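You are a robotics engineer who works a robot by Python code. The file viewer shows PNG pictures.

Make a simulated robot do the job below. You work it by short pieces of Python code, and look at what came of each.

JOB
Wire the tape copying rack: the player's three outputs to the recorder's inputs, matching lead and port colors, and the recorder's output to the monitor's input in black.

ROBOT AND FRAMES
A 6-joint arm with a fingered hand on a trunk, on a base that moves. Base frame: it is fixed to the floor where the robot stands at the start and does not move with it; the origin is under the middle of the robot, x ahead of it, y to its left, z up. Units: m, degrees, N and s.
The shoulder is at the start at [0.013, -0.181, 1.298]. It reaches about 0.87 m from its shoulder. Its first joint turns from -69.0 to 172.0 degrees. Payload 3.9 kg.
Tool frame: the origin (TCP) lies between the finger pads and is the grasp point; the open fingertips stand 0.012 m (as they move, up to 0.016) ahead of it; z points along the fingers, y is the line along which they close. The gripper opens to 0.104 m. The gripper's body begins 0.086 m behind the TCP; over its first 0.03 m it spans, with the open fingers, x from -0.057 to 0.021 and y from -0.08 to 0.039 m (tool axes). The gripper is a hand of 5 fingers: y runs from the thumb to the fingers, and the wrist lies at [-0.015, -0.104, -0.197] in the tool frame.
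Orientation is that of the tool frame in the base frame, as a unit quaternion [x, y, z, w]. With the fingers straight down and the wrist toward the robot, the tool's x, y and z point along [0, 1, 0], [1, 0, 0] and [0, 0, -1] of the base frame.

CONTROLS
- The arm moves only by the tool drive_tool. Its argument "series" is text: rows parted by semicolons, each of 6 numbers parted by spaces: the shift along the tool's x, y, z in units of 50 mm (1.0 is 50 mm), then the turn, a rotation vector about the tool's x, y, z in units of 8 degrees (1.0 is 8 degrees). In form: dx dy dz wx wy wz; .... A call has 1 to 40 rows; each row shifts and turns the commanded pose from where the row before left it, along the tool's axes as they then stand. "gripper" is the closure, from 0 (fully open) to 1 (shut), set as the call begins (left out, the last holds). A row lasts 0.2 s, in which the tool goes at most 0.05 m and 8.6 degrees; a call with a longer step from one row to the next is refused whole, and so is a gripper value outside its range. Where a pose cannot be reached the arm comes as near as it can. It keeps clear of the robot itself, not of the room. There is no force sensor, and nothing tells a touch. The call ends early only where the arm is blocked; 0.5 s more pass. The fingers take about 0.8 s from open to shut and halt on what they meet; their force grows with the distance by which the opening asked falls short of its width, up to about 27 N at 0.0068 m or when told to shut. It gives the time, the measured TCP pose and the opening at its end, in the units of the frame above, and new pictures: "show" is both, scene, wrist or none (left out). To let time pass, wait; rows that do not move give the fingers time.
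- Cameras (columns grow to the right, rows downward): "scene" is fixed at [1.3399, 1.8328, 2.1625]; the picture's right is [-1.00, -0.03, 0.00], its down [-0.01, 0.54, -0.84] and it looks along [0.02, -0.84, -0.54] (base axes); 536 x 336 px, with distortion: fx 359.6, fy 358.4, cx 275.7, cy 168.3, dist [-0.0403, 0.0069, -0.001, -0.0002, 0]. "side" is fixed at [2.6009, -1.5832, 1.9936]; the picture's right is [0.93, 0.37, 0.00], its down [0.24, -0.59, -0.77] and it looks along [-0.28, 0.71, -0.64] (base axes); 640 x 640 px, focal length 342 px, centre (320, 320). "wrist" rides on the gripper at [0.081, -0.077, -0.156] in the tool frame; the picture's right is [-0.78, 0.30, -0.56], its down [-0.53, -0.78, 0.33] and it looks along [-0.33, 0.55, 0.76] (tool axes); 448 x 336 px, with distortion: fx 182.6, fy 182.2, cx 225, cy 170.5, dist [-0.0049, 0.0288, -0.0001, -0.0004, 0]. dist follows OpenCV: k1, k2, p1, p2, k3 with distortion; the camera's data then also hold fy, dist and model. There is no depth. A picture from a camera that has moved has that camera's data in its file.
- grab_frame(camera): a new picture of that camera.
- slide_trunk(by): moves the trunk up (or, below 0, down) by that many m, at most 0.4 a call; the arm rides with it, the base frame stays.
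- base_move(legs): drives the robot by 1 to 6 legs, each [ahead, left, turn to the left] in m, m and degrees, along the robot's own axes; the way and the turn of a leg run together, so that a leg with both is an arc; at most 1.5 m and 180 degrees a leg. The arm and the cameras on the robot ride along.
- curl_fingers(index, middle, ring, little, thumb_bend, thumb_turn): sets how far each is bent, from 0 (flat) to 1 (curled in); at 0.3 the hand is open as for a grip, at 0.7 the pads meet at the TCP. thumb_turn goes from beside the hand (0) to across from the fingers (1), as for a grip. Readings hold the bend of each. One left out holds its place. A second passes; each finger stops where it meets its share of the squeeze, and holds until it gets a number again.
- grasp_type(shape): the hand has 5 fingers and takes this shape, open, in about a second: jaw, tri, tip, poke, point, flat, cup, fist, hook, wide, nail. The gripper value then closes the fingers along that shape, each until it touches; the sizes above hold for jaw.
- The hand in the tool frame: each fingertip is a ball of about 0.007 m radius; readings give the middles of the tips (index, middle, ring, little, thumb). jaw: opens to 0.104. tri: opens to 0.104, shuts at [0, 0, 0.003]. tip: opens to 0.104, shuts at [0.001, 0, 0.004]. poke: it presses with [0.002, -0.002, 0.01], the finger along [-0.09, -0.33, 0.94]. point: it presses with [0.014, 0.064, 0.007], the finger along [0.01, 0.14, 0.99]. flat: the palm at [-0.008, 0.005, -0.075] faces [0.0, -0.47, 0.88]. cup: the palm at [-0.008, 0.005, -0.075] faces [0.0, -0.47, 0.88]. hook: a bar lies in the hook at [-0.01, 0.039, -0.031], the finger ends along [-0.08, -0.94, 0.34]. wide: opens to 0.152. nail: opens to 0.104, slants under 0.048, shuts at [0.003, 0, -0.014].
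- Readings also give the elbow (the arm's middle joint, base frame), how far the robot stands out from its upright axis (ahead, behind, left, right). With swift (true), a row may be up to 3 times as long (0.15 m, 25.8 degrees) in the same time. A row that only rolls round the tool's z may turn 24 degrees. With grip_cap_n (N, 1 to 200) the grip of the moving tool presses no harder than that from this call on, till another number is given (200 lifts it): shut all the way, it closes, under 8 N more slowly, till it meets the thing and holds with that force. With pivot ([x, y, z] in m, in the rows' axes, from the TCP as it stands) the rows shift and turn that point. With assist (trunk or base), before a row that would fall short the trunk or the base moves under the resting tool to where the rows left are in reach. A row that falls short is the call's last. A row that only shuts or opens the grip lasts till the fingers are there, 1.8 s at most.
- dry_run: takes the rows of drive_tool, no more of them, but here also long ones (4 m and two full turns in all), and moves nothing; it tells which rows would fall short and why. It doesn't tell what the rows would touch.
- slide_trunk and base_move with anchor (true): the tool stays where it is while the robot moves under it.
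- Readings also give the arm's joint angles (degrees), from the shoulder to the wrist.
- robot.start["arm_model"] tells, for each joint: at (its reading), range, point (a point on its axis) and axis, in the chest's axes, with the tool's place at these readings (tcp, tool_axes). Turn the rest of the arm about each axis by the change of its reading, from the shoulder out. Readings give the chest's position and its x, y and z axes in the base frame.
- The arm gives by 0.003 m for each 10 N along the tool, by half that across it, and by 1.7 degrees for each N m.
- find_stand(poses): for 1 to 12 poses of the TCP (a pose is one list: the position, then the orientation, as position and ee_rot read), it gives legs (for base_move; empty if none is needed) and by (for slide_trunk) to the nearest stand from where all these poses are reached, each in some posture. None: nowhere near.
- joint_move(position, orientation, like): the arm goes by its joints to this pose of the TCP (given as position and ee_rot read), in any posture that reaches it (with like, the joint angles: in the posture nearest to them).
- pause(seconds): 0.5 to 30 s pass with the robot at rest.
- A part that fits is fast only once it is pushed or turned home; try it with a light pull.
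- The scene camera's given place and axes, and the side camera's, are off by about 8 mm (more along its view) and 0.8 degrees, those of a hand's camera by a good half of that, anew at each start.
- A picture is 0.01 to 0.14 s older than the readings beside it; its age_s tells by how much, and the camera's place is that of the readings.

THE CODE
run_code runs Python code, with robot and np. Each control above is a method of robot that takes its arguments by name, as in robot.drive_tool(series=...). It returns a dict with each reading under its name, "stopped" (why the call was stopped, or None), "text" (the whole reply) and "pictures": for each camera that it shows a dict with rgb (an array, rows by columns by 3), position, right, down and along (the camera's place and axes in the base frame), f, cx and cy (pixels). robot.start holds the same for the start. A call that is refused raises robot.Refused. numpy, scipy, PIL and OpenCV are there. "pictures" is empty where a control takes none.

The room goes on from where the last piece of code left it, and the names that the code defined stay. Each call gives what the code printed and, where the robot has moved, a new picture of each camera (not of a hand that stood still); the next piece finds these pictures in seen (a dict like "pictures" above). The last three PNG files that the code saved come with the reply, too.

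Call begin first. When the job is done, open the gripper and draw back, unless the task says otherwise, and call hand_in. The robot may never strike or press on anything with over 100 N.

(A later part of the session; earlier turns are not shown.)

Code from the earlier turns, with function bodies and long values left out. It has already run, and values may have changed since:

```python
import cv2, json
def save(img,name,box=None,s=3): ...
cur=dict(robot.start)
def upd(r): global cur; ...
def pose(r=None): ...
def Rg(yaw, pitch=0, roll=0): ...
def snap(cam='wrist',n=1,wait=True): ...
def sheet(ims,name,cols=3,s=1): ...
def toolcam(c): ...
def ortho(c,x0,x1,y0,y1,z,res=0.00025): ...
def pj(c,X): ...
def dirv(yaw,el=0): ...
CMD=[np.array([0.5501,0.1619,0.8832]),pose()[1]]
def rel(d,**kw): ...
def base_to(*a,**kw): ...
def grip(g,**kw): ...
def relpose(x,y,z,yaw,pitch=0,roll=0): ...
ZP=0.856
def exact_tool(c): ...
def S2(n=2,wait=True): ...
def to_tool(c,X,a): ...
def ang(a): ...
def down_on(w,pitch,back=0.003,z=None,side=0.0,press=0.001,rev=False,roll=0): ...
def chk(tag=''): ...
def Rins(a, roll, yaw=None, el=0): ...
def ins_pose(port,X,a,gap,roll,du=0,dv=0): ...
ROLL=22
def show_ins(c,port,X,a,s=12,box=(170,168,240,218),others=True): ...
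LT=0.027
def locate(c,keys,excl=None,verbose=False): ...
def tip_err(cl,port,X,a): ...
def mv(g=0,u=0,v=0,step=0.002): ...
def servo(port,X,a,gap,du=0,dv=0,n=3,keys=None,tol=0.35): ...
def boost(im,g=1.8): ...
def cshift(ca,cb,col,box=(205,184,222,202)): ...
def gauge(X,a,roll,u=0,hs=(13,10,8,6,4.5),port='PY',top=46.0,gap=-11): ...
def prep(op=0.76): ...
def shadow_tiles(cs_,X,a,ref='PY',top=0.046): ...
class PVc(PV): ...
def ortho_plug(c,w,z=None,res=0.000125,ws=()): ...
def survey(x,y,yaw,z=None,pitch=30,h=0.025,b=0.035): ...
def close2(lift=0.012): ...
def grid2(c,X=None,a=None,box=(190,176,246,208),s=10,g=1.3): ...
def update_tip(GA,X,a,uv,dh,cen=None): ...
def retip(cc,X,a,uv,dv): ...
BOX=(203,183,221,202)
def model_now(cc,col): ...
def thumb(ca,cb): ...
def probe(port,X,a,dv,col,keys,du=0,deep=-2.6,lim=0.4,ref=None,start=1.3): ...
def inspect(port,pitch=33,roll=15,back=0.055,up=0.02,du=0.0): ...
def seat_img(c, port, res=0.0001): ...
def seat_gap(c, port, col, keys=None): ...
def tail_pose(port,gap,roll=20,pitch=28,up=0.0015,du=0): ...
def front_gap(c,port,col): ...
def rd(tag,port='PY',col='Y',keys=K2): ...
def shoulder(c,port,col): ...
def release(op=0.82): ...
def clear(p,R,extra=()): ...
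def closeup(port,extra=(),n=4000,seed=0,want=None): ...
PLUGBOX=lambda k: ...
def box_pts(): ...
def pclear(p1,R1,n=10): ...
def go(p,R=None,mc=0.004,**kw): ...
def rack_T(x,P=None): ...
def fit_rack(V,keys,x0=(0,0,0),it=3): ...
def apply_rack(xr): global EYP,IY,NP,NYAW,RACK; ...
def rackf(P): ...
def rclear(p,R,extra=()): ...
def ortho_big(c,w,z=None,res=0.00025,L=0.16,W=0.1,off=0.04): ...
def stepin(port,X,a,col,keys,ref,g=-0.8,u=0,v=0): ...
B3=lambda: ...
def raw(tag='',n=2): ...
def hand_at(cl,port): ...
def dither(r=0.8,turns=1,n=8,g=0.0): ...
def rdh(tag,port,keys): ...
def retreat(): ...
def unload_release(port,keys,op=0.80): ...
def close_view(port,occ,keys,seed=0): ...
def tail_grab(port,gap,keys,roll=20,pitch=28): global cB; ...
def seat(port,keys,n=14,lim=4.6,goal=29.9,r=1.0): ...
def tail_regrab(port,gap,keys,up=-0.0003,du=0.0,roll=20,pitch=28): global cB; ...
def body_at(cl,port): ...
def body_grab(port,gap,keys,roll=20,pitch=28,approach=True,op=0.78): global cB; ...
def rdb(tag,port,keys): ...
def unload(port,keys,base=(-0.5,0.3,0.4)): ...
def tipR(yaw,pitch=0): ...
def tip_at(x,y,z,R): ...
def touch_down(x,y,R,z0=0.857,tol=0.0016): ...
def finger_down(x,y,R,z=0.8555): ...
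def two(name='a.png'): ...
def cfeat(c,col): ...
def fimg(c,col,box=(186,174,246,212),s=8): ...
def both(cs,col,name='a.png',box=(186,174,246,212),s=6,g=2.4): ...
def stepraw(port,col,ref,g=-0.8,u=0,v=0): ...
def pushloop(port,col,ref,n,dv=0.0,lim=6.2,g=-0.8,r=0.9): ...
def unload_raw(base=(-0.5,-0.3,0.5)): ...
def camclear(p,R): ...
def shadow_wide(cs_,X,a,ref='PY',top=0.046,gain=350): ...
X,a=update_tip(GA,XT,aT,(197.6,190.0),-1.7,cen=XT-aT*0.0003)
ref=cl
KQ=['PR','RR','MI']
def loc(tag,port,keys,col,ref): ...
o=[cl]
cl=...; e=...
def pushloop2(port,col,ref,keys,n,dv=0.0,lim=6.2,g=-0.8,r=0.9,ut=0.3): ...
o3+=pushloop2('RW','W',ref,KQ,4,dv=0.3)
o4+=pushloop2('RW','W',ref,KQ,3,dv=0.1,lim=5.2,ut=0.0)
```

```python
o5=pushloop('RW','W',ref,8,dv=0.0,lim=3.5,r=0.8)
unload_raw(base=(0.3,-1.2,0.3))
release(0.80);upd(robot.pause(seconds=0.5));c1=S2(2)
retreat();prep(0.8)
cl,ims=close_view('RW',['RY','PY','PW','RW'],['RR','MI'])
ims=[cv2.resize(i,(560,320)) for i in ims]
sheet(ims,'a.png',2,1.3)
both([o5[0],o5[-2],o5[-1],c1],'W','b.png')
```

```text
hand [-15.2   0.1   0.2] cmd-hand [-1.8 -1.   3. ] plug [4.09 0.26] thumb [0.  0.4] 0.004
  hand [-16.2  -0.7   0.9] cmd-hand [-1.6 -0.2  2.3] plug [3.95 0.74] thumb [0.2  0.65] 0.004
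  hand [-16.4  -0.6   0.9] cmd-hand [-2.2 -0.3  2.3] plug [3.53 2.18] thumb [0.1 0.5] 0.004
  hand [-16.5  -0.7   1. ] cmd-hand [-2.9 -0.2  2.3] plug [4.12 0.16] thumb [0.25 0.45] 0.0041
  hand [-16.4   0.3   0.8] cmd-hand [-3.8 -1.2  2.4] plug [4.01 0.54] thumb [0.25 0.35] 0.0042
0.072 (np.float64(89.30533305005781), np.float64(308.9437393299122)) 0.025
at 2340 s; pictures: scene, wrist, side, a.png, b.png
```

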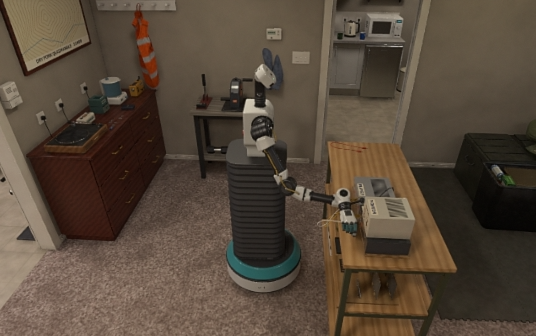

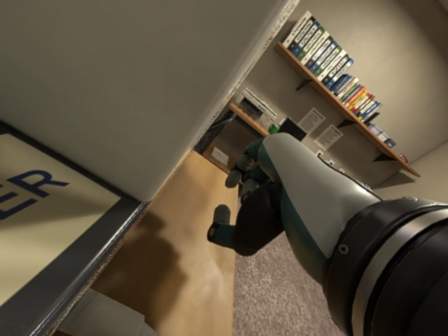

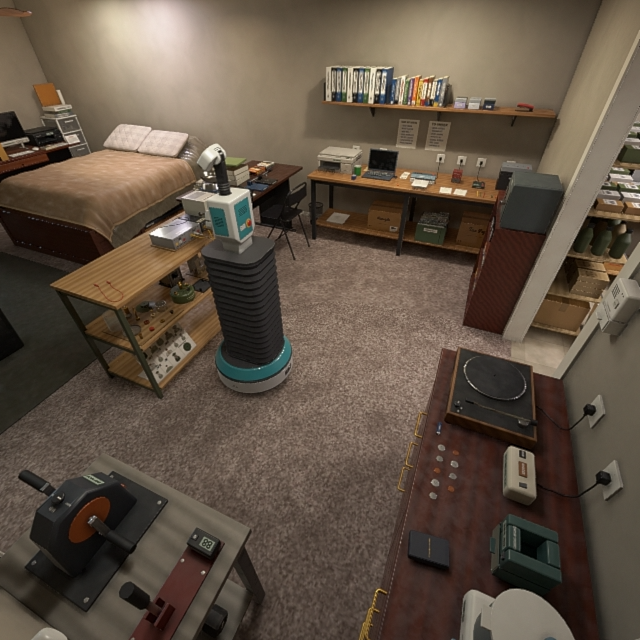

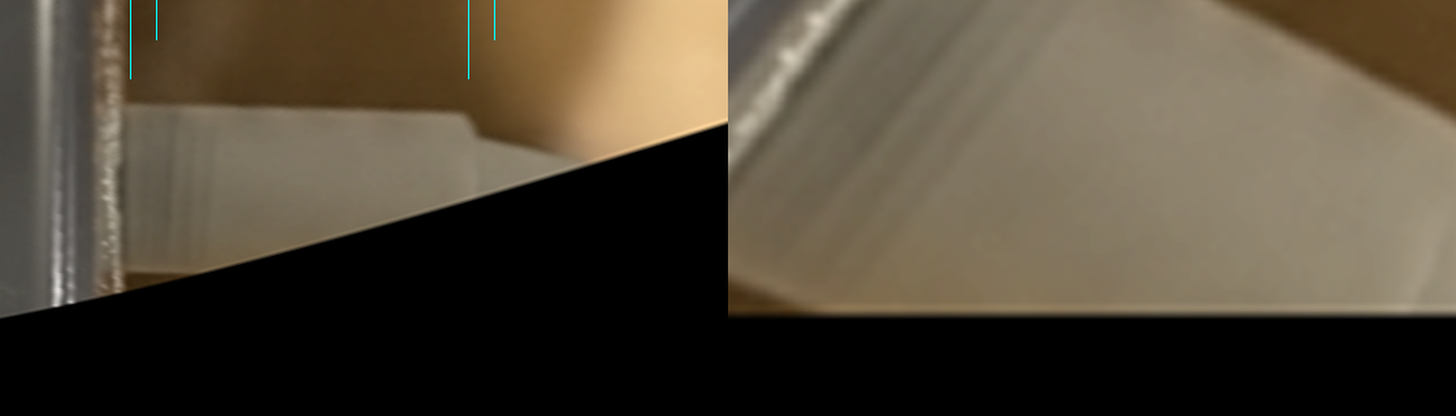

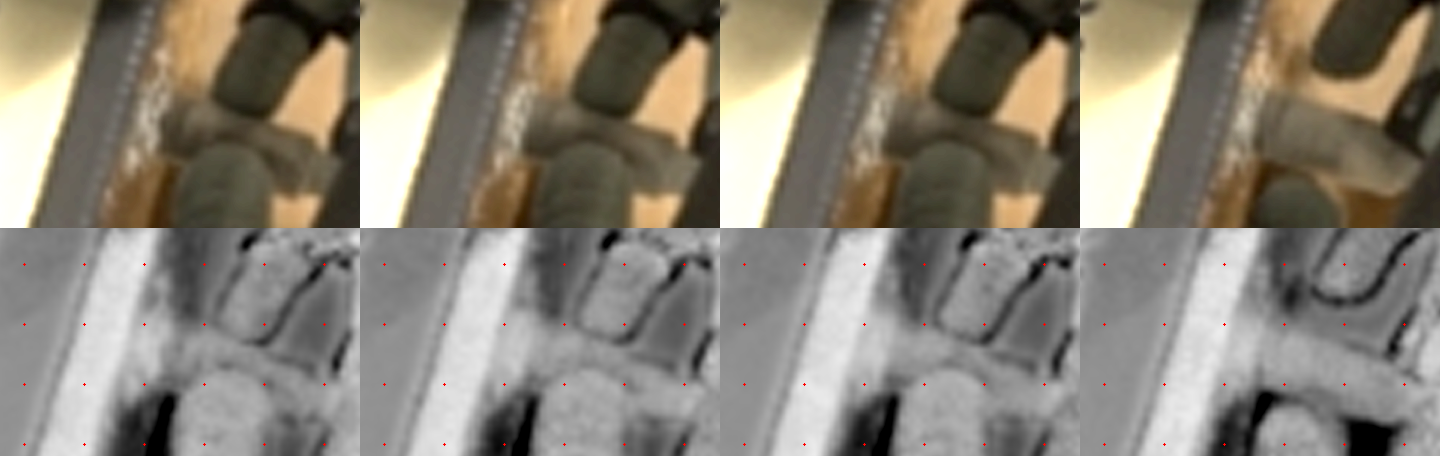

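```python
go(CMD[0]+[0.02,0,0.07],step=0.012)
go(np.array([1.0,0.33,1.03]),Rg(200,28,0),step=0.015,astep=4)
go(*relpose(0.52,-0.33,1.04,62,12,0),step=0.02,astep=5)
base_to(1.47,-0.89,180)
upd(robot.grasp_type(shape='poke'))
R=tipR(240,5)
go(tip_at(0.975,-0.50,0.97,R),R,step=0.015,astep=4)
c=S2(2)
im=ortho(c,0.65,1.05,-0.65,-0.3,0.852,res=0.0005);cv2.circle(im,(int((0.965-0.65)/0.0005),int((-0.3+0.553)/0.0005)),5,(0,255,0),1);save(boost(im,1.2),'b.png',None,1)
```

```text
base [1.4721, -0.8835, 179.8] tcp [0.9556, -0.5506, 1.0388]
at 2357 s; pictures: scene, wrist, side, b.png
```

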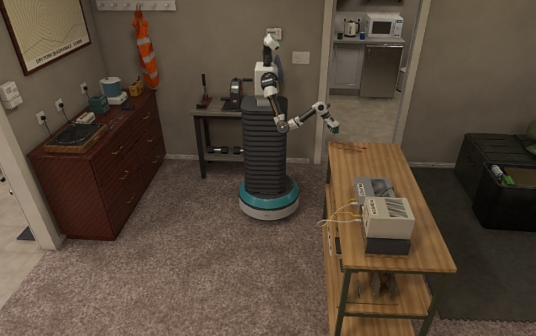

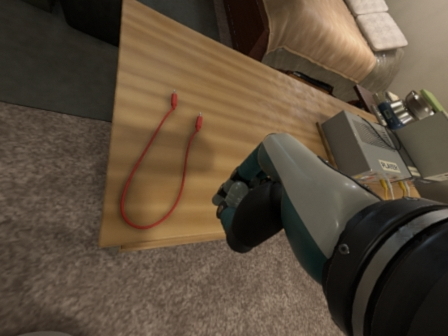

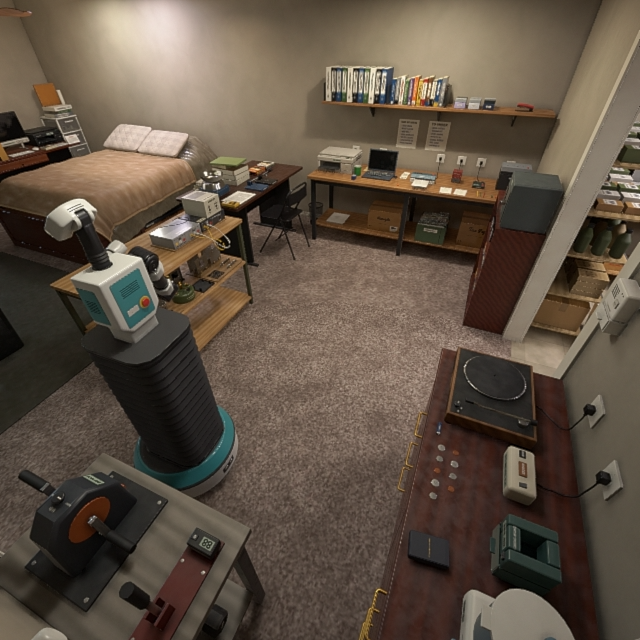

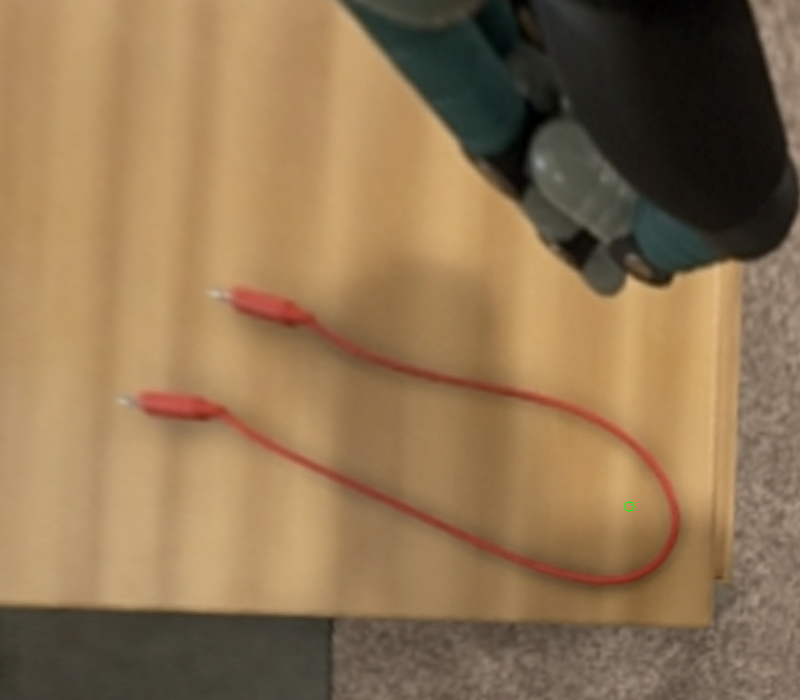

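```python
finger_down(0.965,-0.555,R)
for x,y in ((0.988,-0.54),(0.993,-0.46),(0.995,-0.35)):
    go(tip_at(x,y,0.8555,R),step=0.007,k=0)
print(pose()[0]-CMD[0],cur['fingertips'][0])
rel([-0.01,-0.008,0]);rel([0,0,0.04],step=0.01)
base_to(1.48,-0.69,180)
go(tip_at(0.99,-0.29,0.97,R),R,step=0.015,astep=4)
c=S2(2)
im=ortho(c,0.65,1.1,-0.62,-0.25,0.852,res=0.0005);save(boost(im,1.2),'b.png',None,1)
```

```text
tip [0.0022, -0.0002, 0.003] [ 0.0002 -0.0006  0.0002]
[0.0007 0.0031 0.0001] [0.0021, 0.0018, 0.0039]
base [1.48, -0.6871, 180.2] tcp [0.9993, -0.1633, 0.9011]
at 2379 s; pictures: scene, wrist, side, b.png
```

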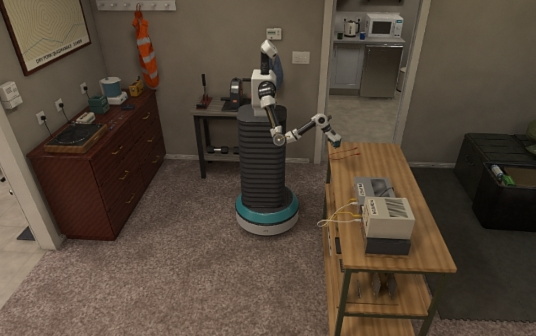

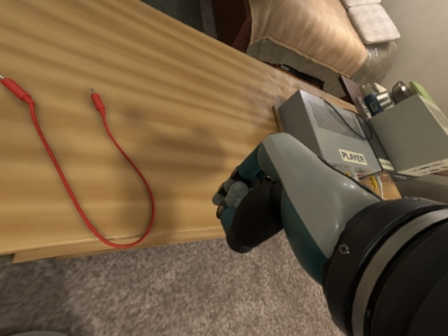

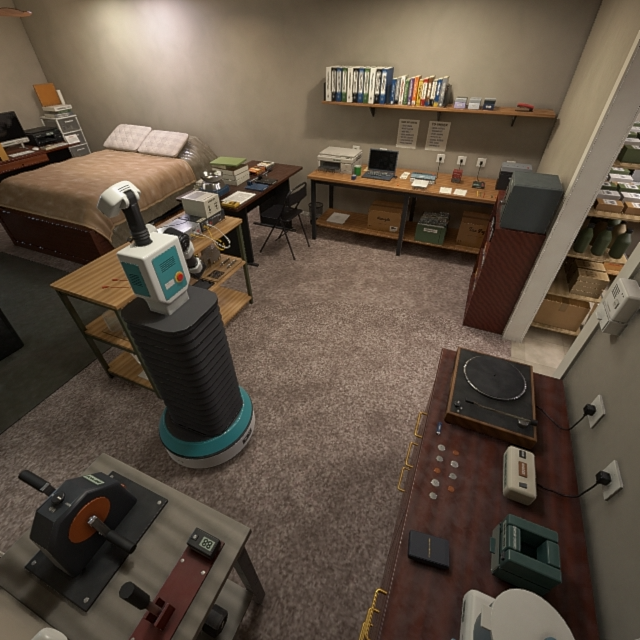

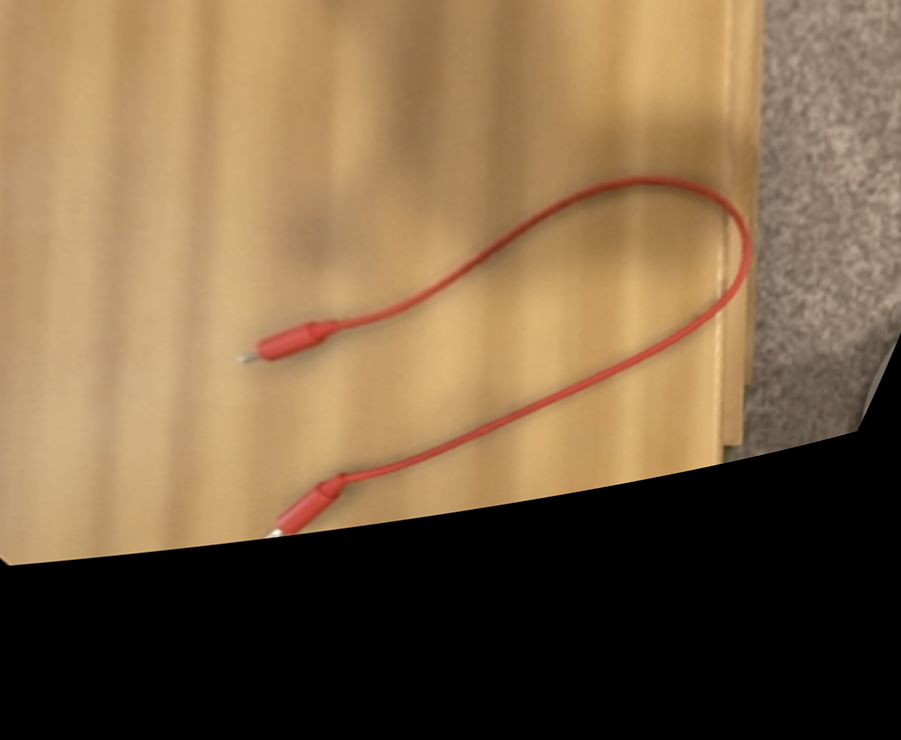

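```python
finger_down(0.998,-0.368,R)
for x,y in ((1.002,-0.27),(1.005,-0.16)):
    go(tip_at(x,y,0.8555,R),step=0.007,k=0)
print(pose()[0]-CMD[0],cur['fingertips'][0])
rel([-0.006,-0.01,0]);rel([0,0,0.04],step=0.01)
base_to(1.49,-0.50,180)
R=tipR(228,5)
go(tip_at(1.0,-0.10,0.97,R),R,step=0.015,astep=4)
c=S2(2)
im=ortho(c,0.65,1.1,-0.47,-0.05,0.852,res=0.0005);save(boost(im,1.2),'b.png',None,1)
```

```text
tip [0.0022, -0.0004, 0.0027] [-0.0011  0.0022  0.0009]
[ 0.0011  0.0009 -0.0002] [0.0023, 0.0001, 0.0035]
base [1.4906, -0.4971, 180.0] tcp [1.018, 0.0202, 0.8975]
at 2399 s; pictures: scene, wrist, side, b.png
```

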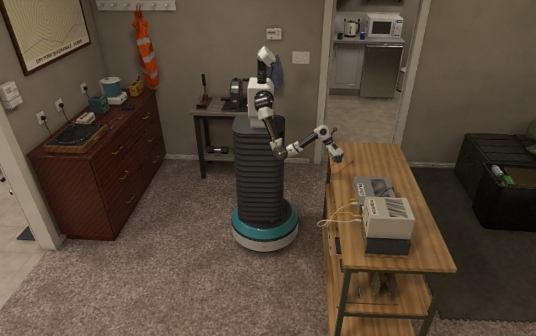

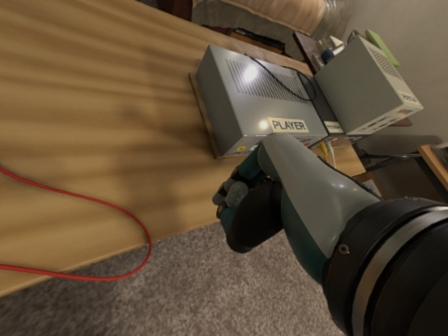

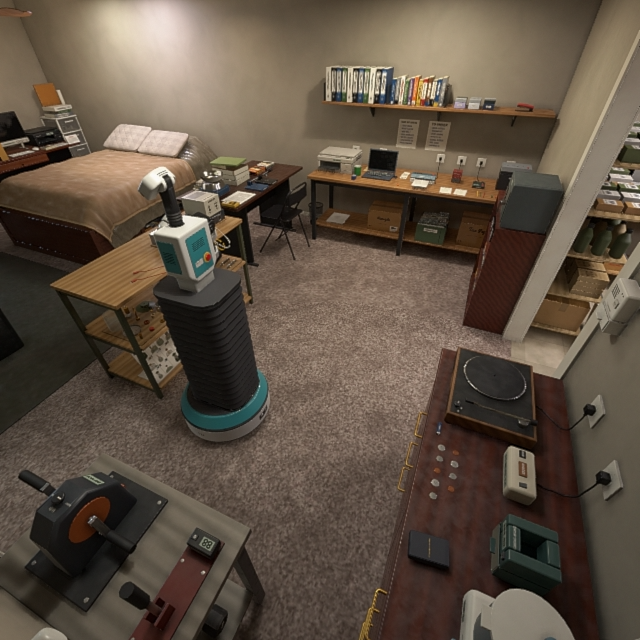

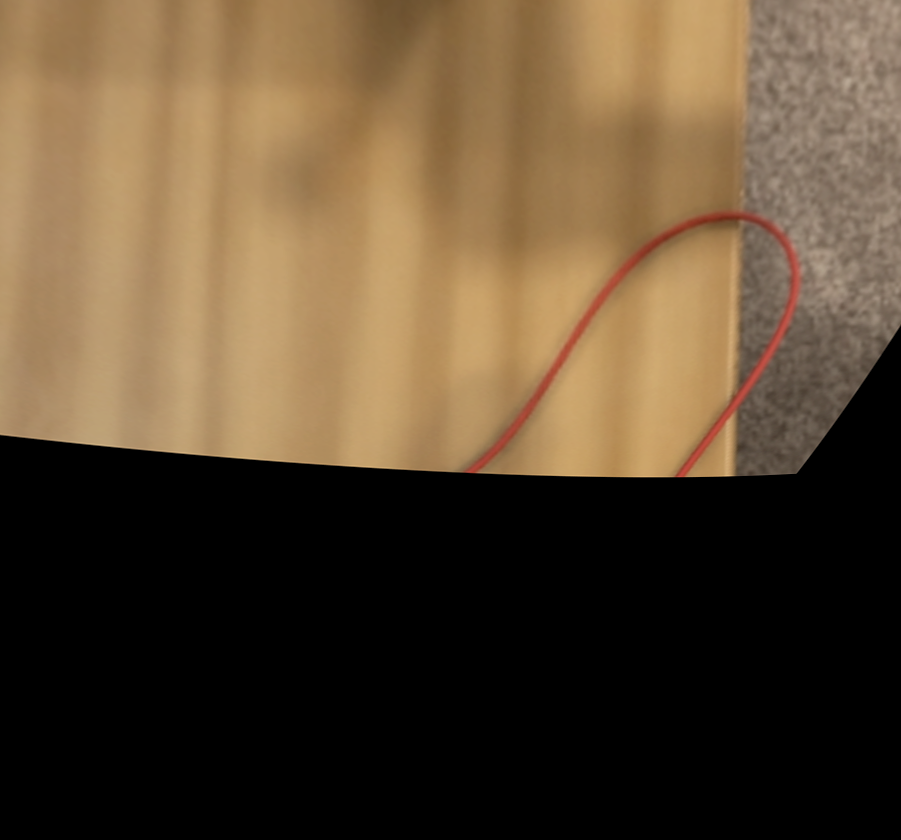

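```python
finger_down(1.002,-0.178,R)
for x,y in ((0.995,-0.11),(0.982,-0.04)):
    go(tip_at(x,y,0.8555,R),step=0.007,k=0)
rel([-0.004,-0.012,0]);rel([0,0,0.04],step=0.01)
base_to(1.44,-0.56,180)
R=tipR(240,15)
go(tip_at(0.95,-0.17,0.99,R),R,step=0.015,astep=4)
c=S2(2)
im=ortho(c,0.7,1.1,-0.42,0.0,0.855,res=0.0005);save(boost(im,1.2),'b.png',None,1)
```

```text
tip [0.002, -0.0003, 0.0024] [-0.0011  0.001   0.0001]
base [1.4419, -0.5603, 180.0] tcp [0.9325, -0.1162, 0.9]
at 2417 s; pictures: scene, wrist, side, b.png
```

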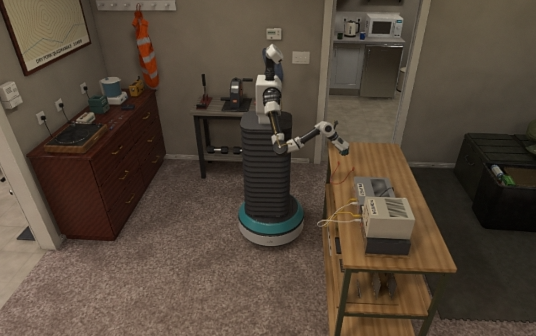

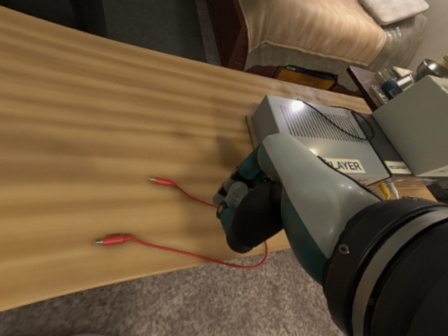

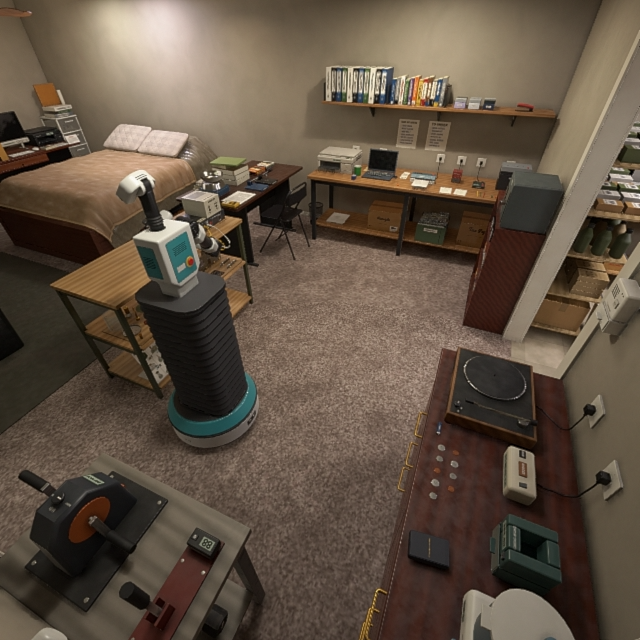

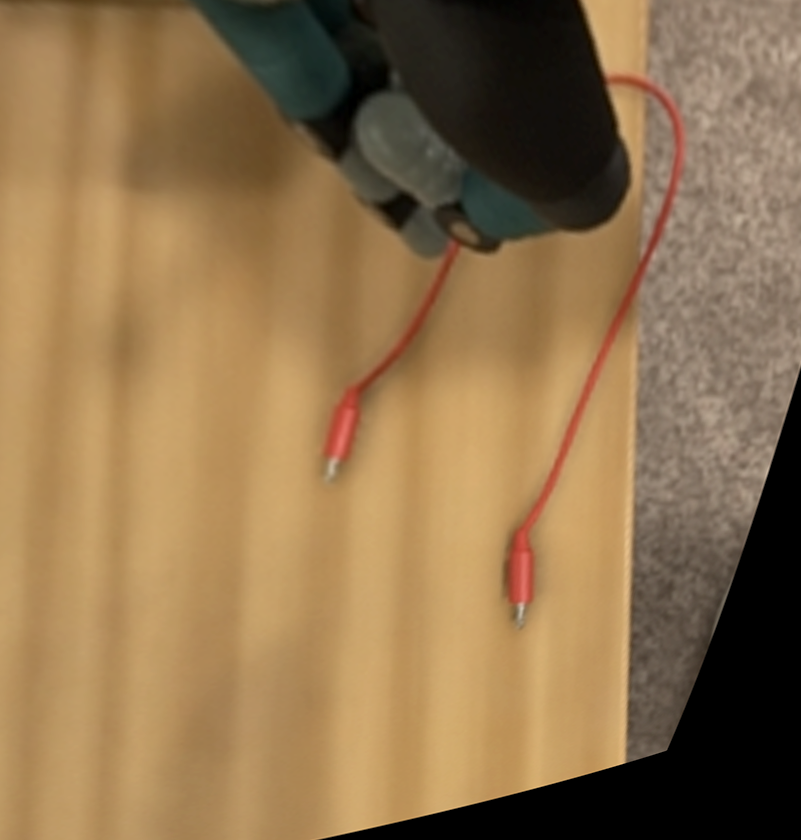

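```python
upd(robot.grasp_type(shape='nail'));prep(0.76)
base_to(1.41,-0.53,180)
c,w1,w2=survey(0.871,-0.216,256)
w=(w1+w2)/2
ims=[ortho_plug(c,w1,ws=(w2,))]
c0,dz=down_on(w,30,back=0.0055,side=0.0002)
cs=close2(0.012)
X0,a0=to_tool(cs[0],np.r_[w[:2]/1e3,ZP],dirv(w[2]));print(X0*1e3,ang(a0))
sheet(ims+[grid2(cs[0],X0,a0),grid2(cs[2],X0,a0)],'b.png',3,1)
```

```text
base [1.4076, -0.5317, 180.1] tcp [0.9249, -0.1381, 0.9949]
chroma [ 870.1147 -216.8155  253.7846] shade [ 869.5668 -216.9361  253.4089]
down, err 0.0005
pitch 30 tip z above axis 0.0023
width 0.0074 0.0073 [0.0043, 0.0097, -0.0145] [0.0034, -0.0124, -0.0151]
[ 6.2813 -1.0201 -9.9131] (np.float64(29.81), np.float64(0.07))
at 2437 s; pictures: scene, wrist, side, b.png
```

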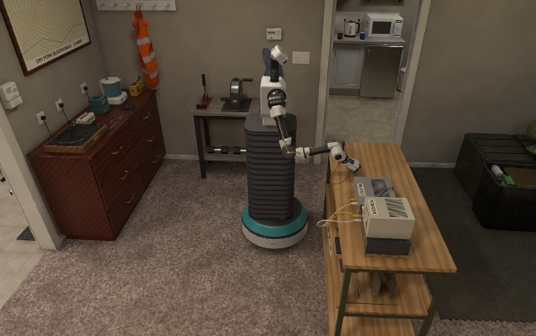

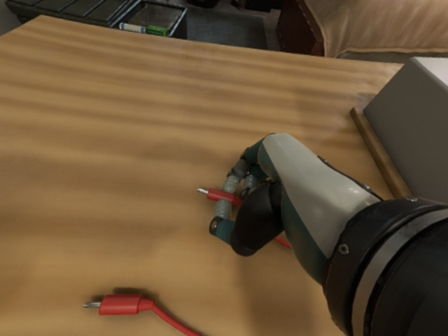

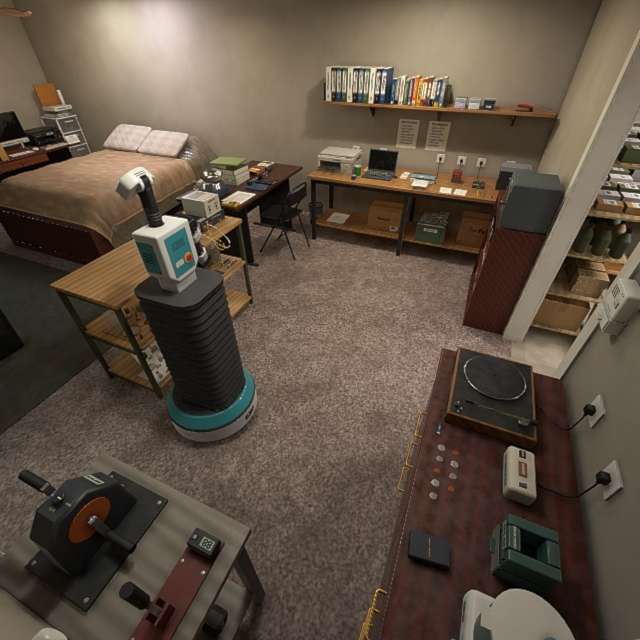

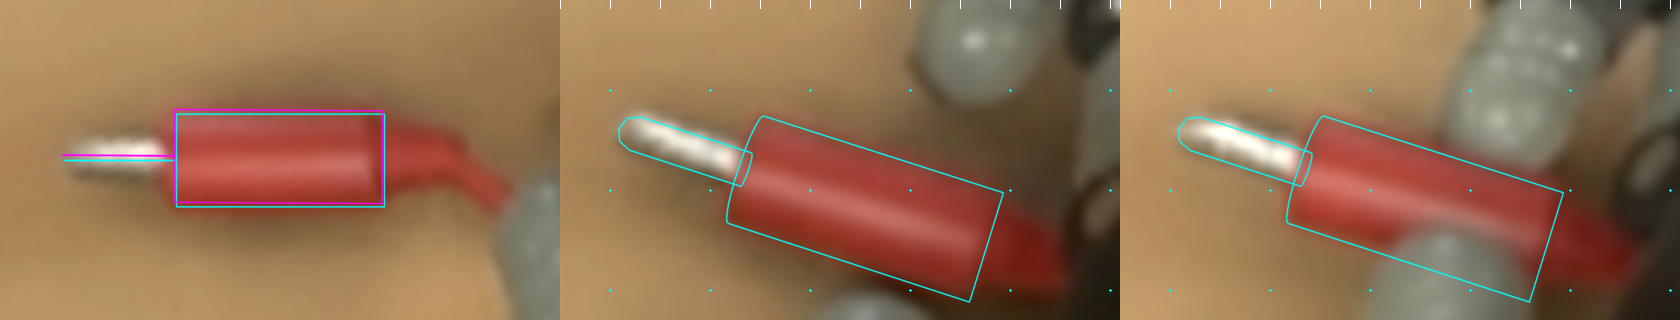

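```python
T=[cs[2]];XT,aT=X0,a0
grip(1.0,grip_cap_n=7);upd(robot.pause(seconds=2));c1=chk('7N');print(cshift(T[0],c1,'R',BOX))
go(CMD[0]+[0.02,0.03,0.06],step=0.008);c1=chk('up');print(cshift(T[0],c1,'R',BOX))
R=Rins(aT,ROLL)
go(np.array([0.905,-0.11,0.985]),Rg(220,30,8),step=0.008,astep=2.5);c1=chk('turn');print(cshift(T[0],c1,'R',BOX))
base_to(1.43,-0.46,180)
go(np.array([0.915,-0.005,0.985]),R,step=0.008,astep=2.5);c1=chk('turn');print(cshift(T[0],c1,'R',BOX))
base_to(1.45,-0.36,180);c1=chk('base');print(cshift(T[0],c1,'R',BOX))
s_=snap('scene',2,False);save(s_['rgb'],'a.png',(300,130,400,230),7)
sheet([grid2(x,XT,aT) for x in (T[0],T[1],T[-2],T[-1])],'b.png',2)
```

```text
7N 2439.3 0.0073
[0. 0.]
up 2442.0 0.0073
[0.144 0.042]
turn 2445.8 0.0073
[-0.076  0.082]
base [1.4291, -0.4591, 180.1] tcp [0.9281, -0.0377, 0.9864]
turn 2452.9 0.0073
[-0.392  0.094]
base [1.4525, -0.3598, 179.8] tcp [0.9378, 0.0961, 0.9857]
base 2456.0 0.0073
[-0.03  0.46]
at 2456 s; pictures: scene, wrist, side, a.png, b.png
```

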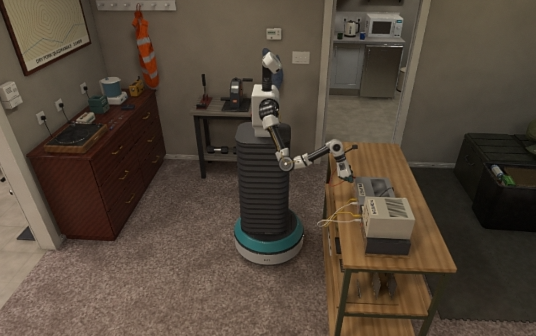

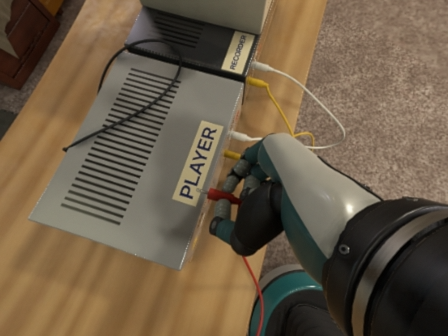

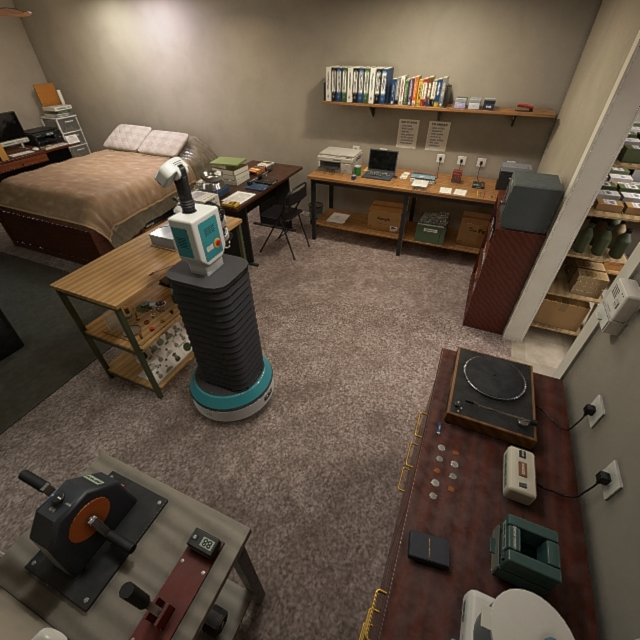

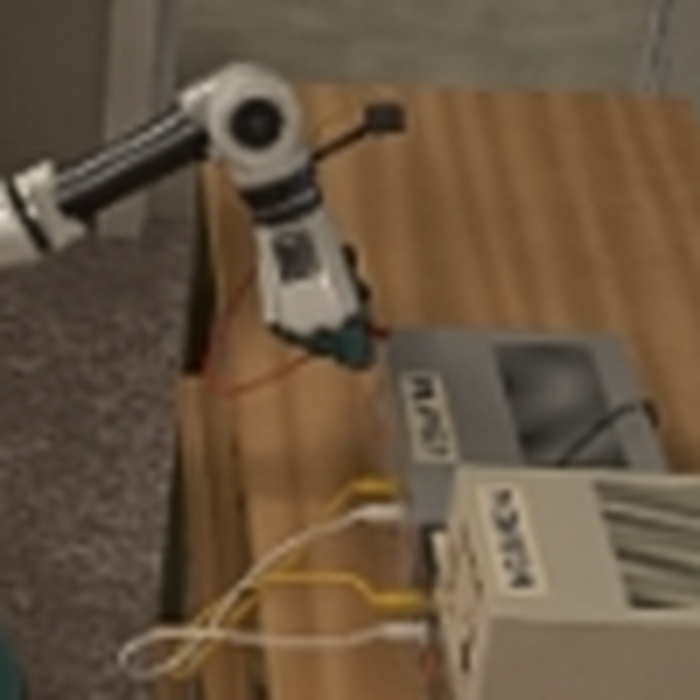

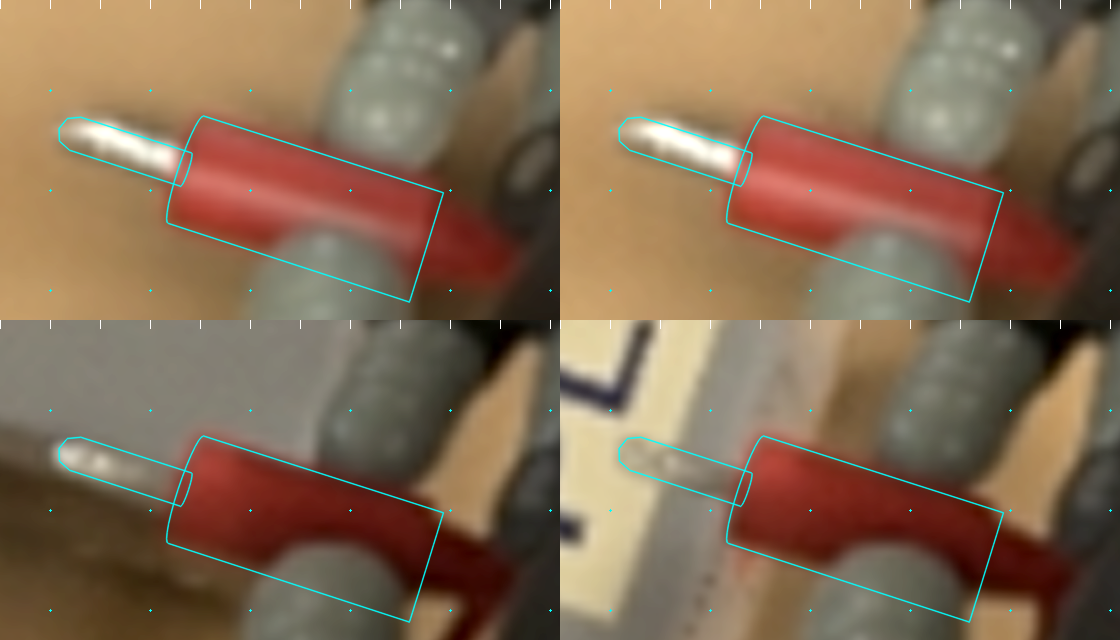

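```python
base_to(1.46,-0.28,180);chk('base')
base_to(1.465,-0.19,180);c1=chk('base');print(cshift(T[0],c1,'R',BOX))
s_=snap('scene',2,False);d_=snap('side',2,False)
base_to(1.47,-0.28,180);chk('base')
GA=gauge(XT,aT,ROLL,hs=(12,10,8,7,6,5),gap=-10)
sheet(shadow_tiles(GA,XT,aT),'a.png',6,1.5)
sheet([grid2(x,XT,aT) for x in (GA[0],GA[-1])],'b.png',2)
save(s_['rgb'],'c.png',(300,130,400,230),6)
```

```text
base [1.4652, -0.2801, 179.8] tcp [0.945, 0.1771, 0.9857]
base 2459.0 0.0073
base [1.461, -0.1902, 179.7] tcp [0.9461, 0.2658, 0.9849]
base 2461.9 0.0081
[-0.196  0.672]
base [1.4736, -0.277, 179.9] tcp [0.955, 0.1776, 0.9859]
base 2464.8 0.007
at 2475 s; pictures: scene, wrist, side, a.png, b.png, c.png
```

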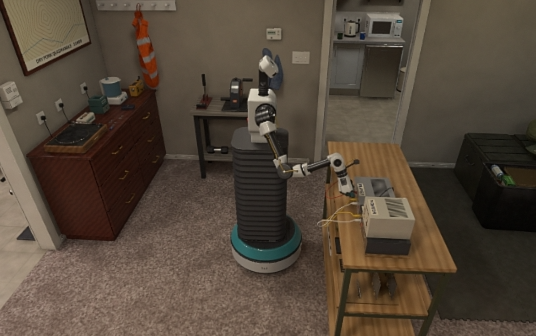

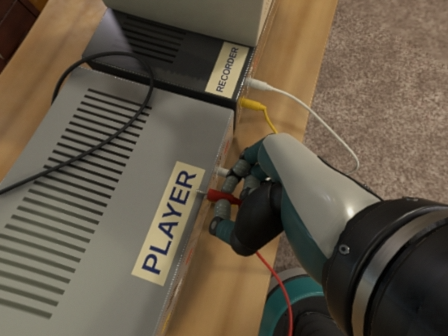

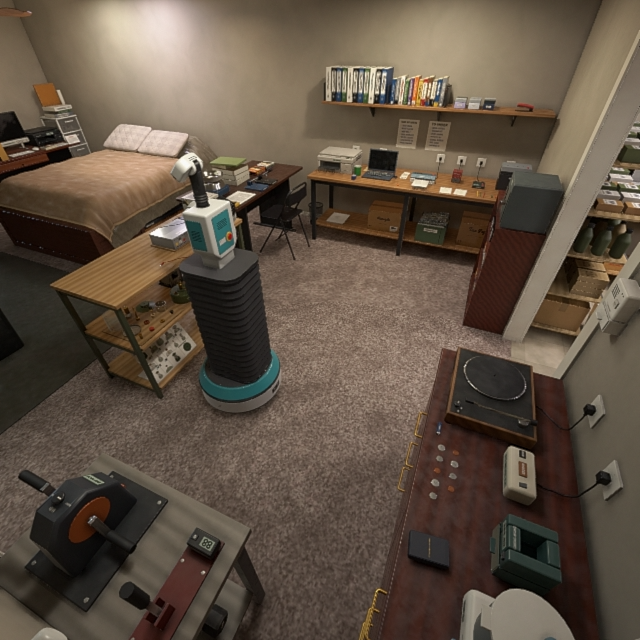

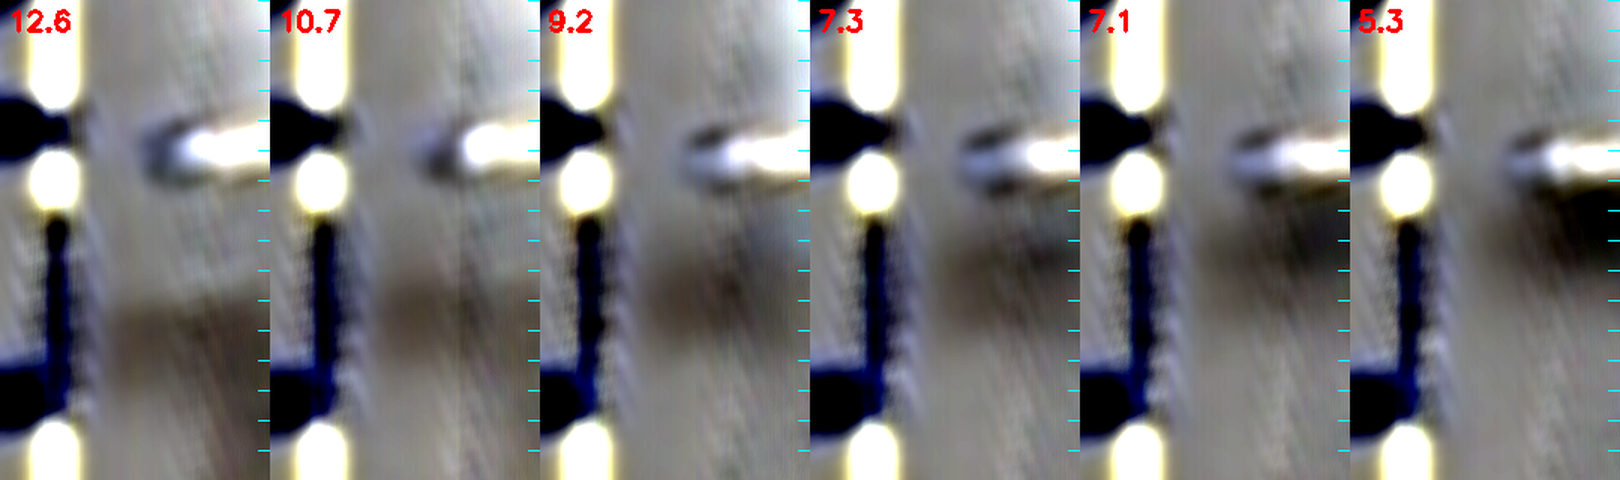

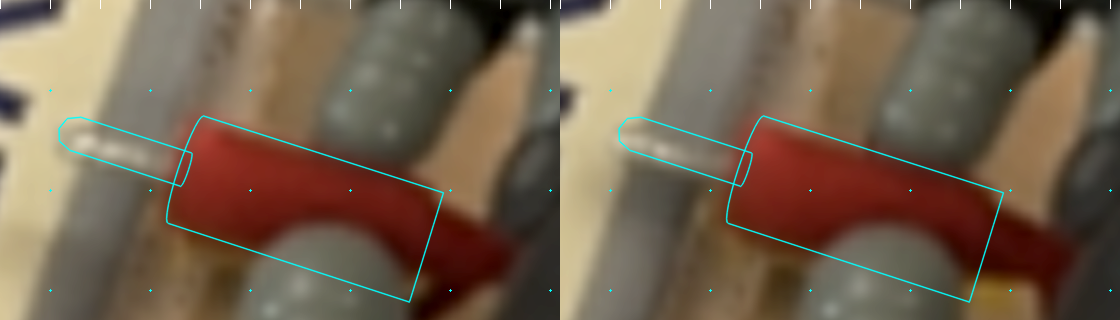

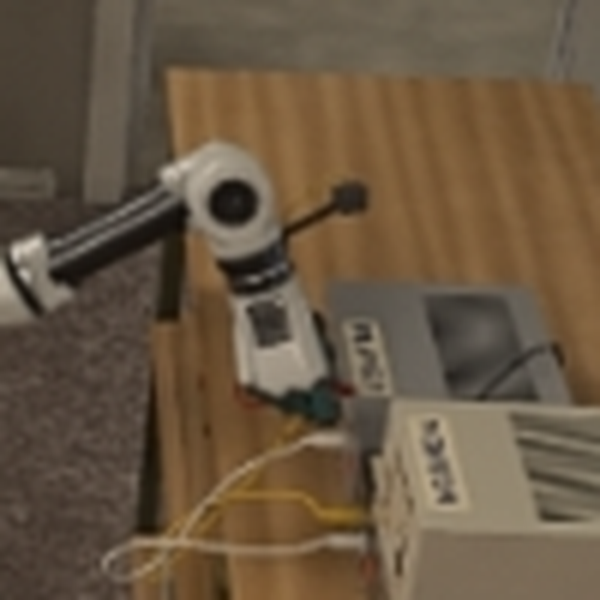

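```python
print(pj(toolcam(c),XT+aT*LT))
X,a=update_tip(GA,XT,aT,(195.9,189.4),-0.3,cen=XT+np.array([0,0.0003,0]))
rel([0.0,0,0.014]);mv(35,0,0,step=0.008)
base_to(1.475,-0.21,180)
p,R=ins_pose('PR',X,a,0.016,ROLL)
go(p+[0.004,0,0.05],R,step=0.008,astep=2.5)
c1=chk('above')
go(p+[0,0,0.010],R,step=0.006);c2=chk('near')
go(p,R,step=0.004)
KS=['IW','IR','RR','MI','PR']
cl=servo('PR',X,a,8,keys=KS);ref=cl
locate(S2(2),KS,verbose=True)
save(boost(show_ins(cl,'PR',X,a,s=9,box=(160,150,270,240)),1.6),'a.png',None,1)
```

```text
[[195.8585 188.8017]]
tip [29.3021 -1.3913  3.8371] len 26.82306313967619 (np.float64(30.85), np.float64(-1.43))
base [1.4714, -0.2153, 179.7] tcp [0.9724, 0.2417, 0.9503]
above 2481.0 0.0066
near 2483.2 0.0066
tip gap,u,v [16.64 -0.39  1.23]
tip gap,u,v [ 6.96 -0.8  -0.75]
tip gap,u,v [8.46 0.33 1.  ]
tip gap,u,v [ 7.68  0.24 -0.23]
corr [ 0.01 -0.93  0.58 -0.12  0.09  0.1 ] {'RR': [0.02, -0.05], 'PR': [-0.02, 0.08]}
at 2489 s; pictures: scene, wrist, side, a.png
```

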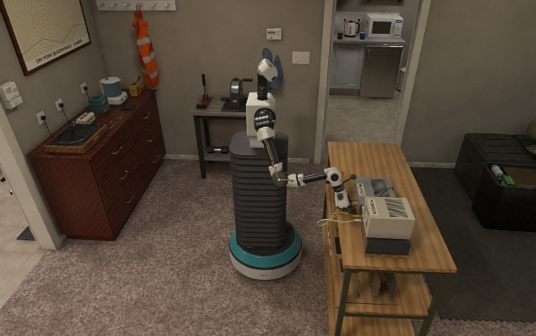

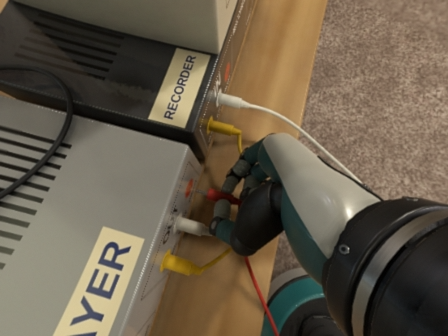

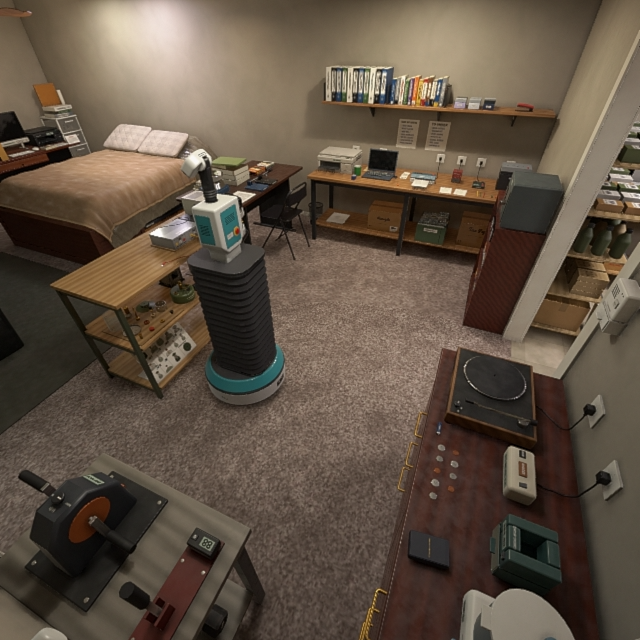

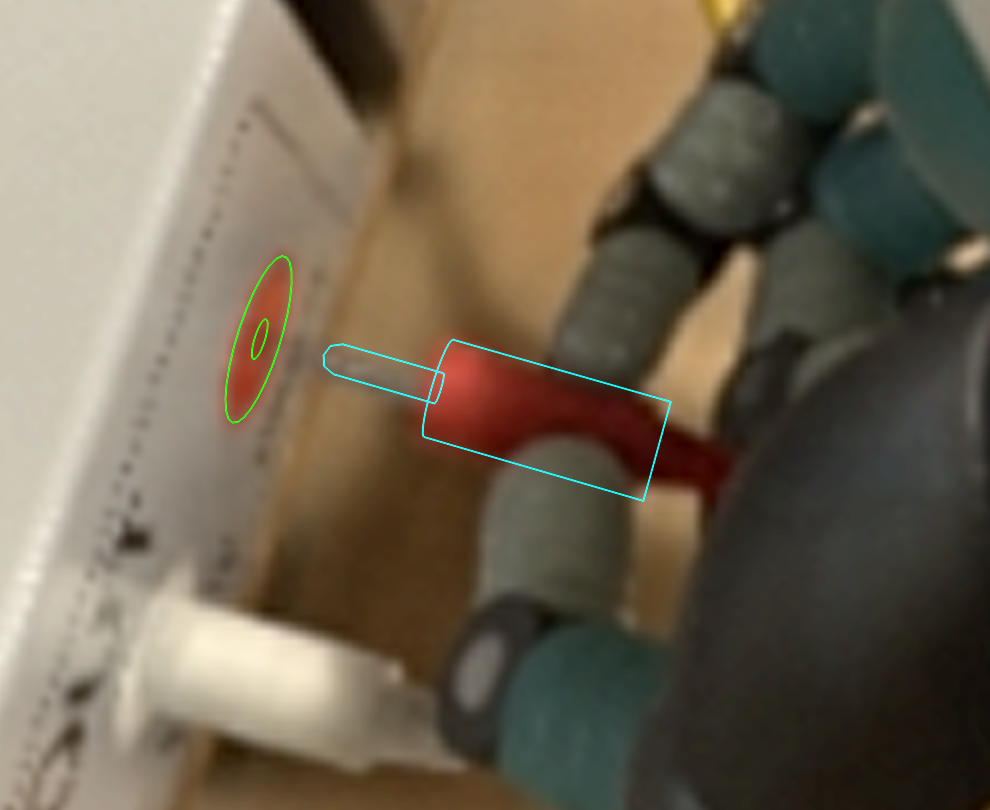

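```python
KS=['IR','RR','PR']
ok,out=probe('PR',X,a,0.2,'R',KS,ref=ref,deep=-3.2,lim=0.7)
print(ok)
both([ref,out[-4],out[-2],out[-1]],'R',g=1.8)
```

```text
pre  [2.33 0.08 0.66] plug [-0.03 -0.06] thumb [0.05 0.05]
  hand [1.51 1.13 0.02] plug [-0.07 -0.12] thumb [0.  0.1]
  hand [ 0.81  0.3  -0.03] plug [-0.13 -0.09] thumb [-0.05  0.05]
  hand [-0.35  0.12 -0.29] plug [-0.05 -0.01] thumb [0.05 0.1 ]
  hand [-0.55 -0.89  1.31] plug [0.03 0.27] thumb [0.05 0.3 ]
  hand [-1.74 -0.35  0.37] plug [-0.03  0.1 ] thumb [0.1 0.3]
  hand [-3.2  -0.12 -0.27] plug [ 0.45 -0.13] thumb [0.65 0.7 ]
  hand [-4.1   0.92 -0.35] plug [ 0.99 -0.18] thumb [0.95 0.6 ]
False
at 2500 s; pictures: scene, wrist, side, a.png
```

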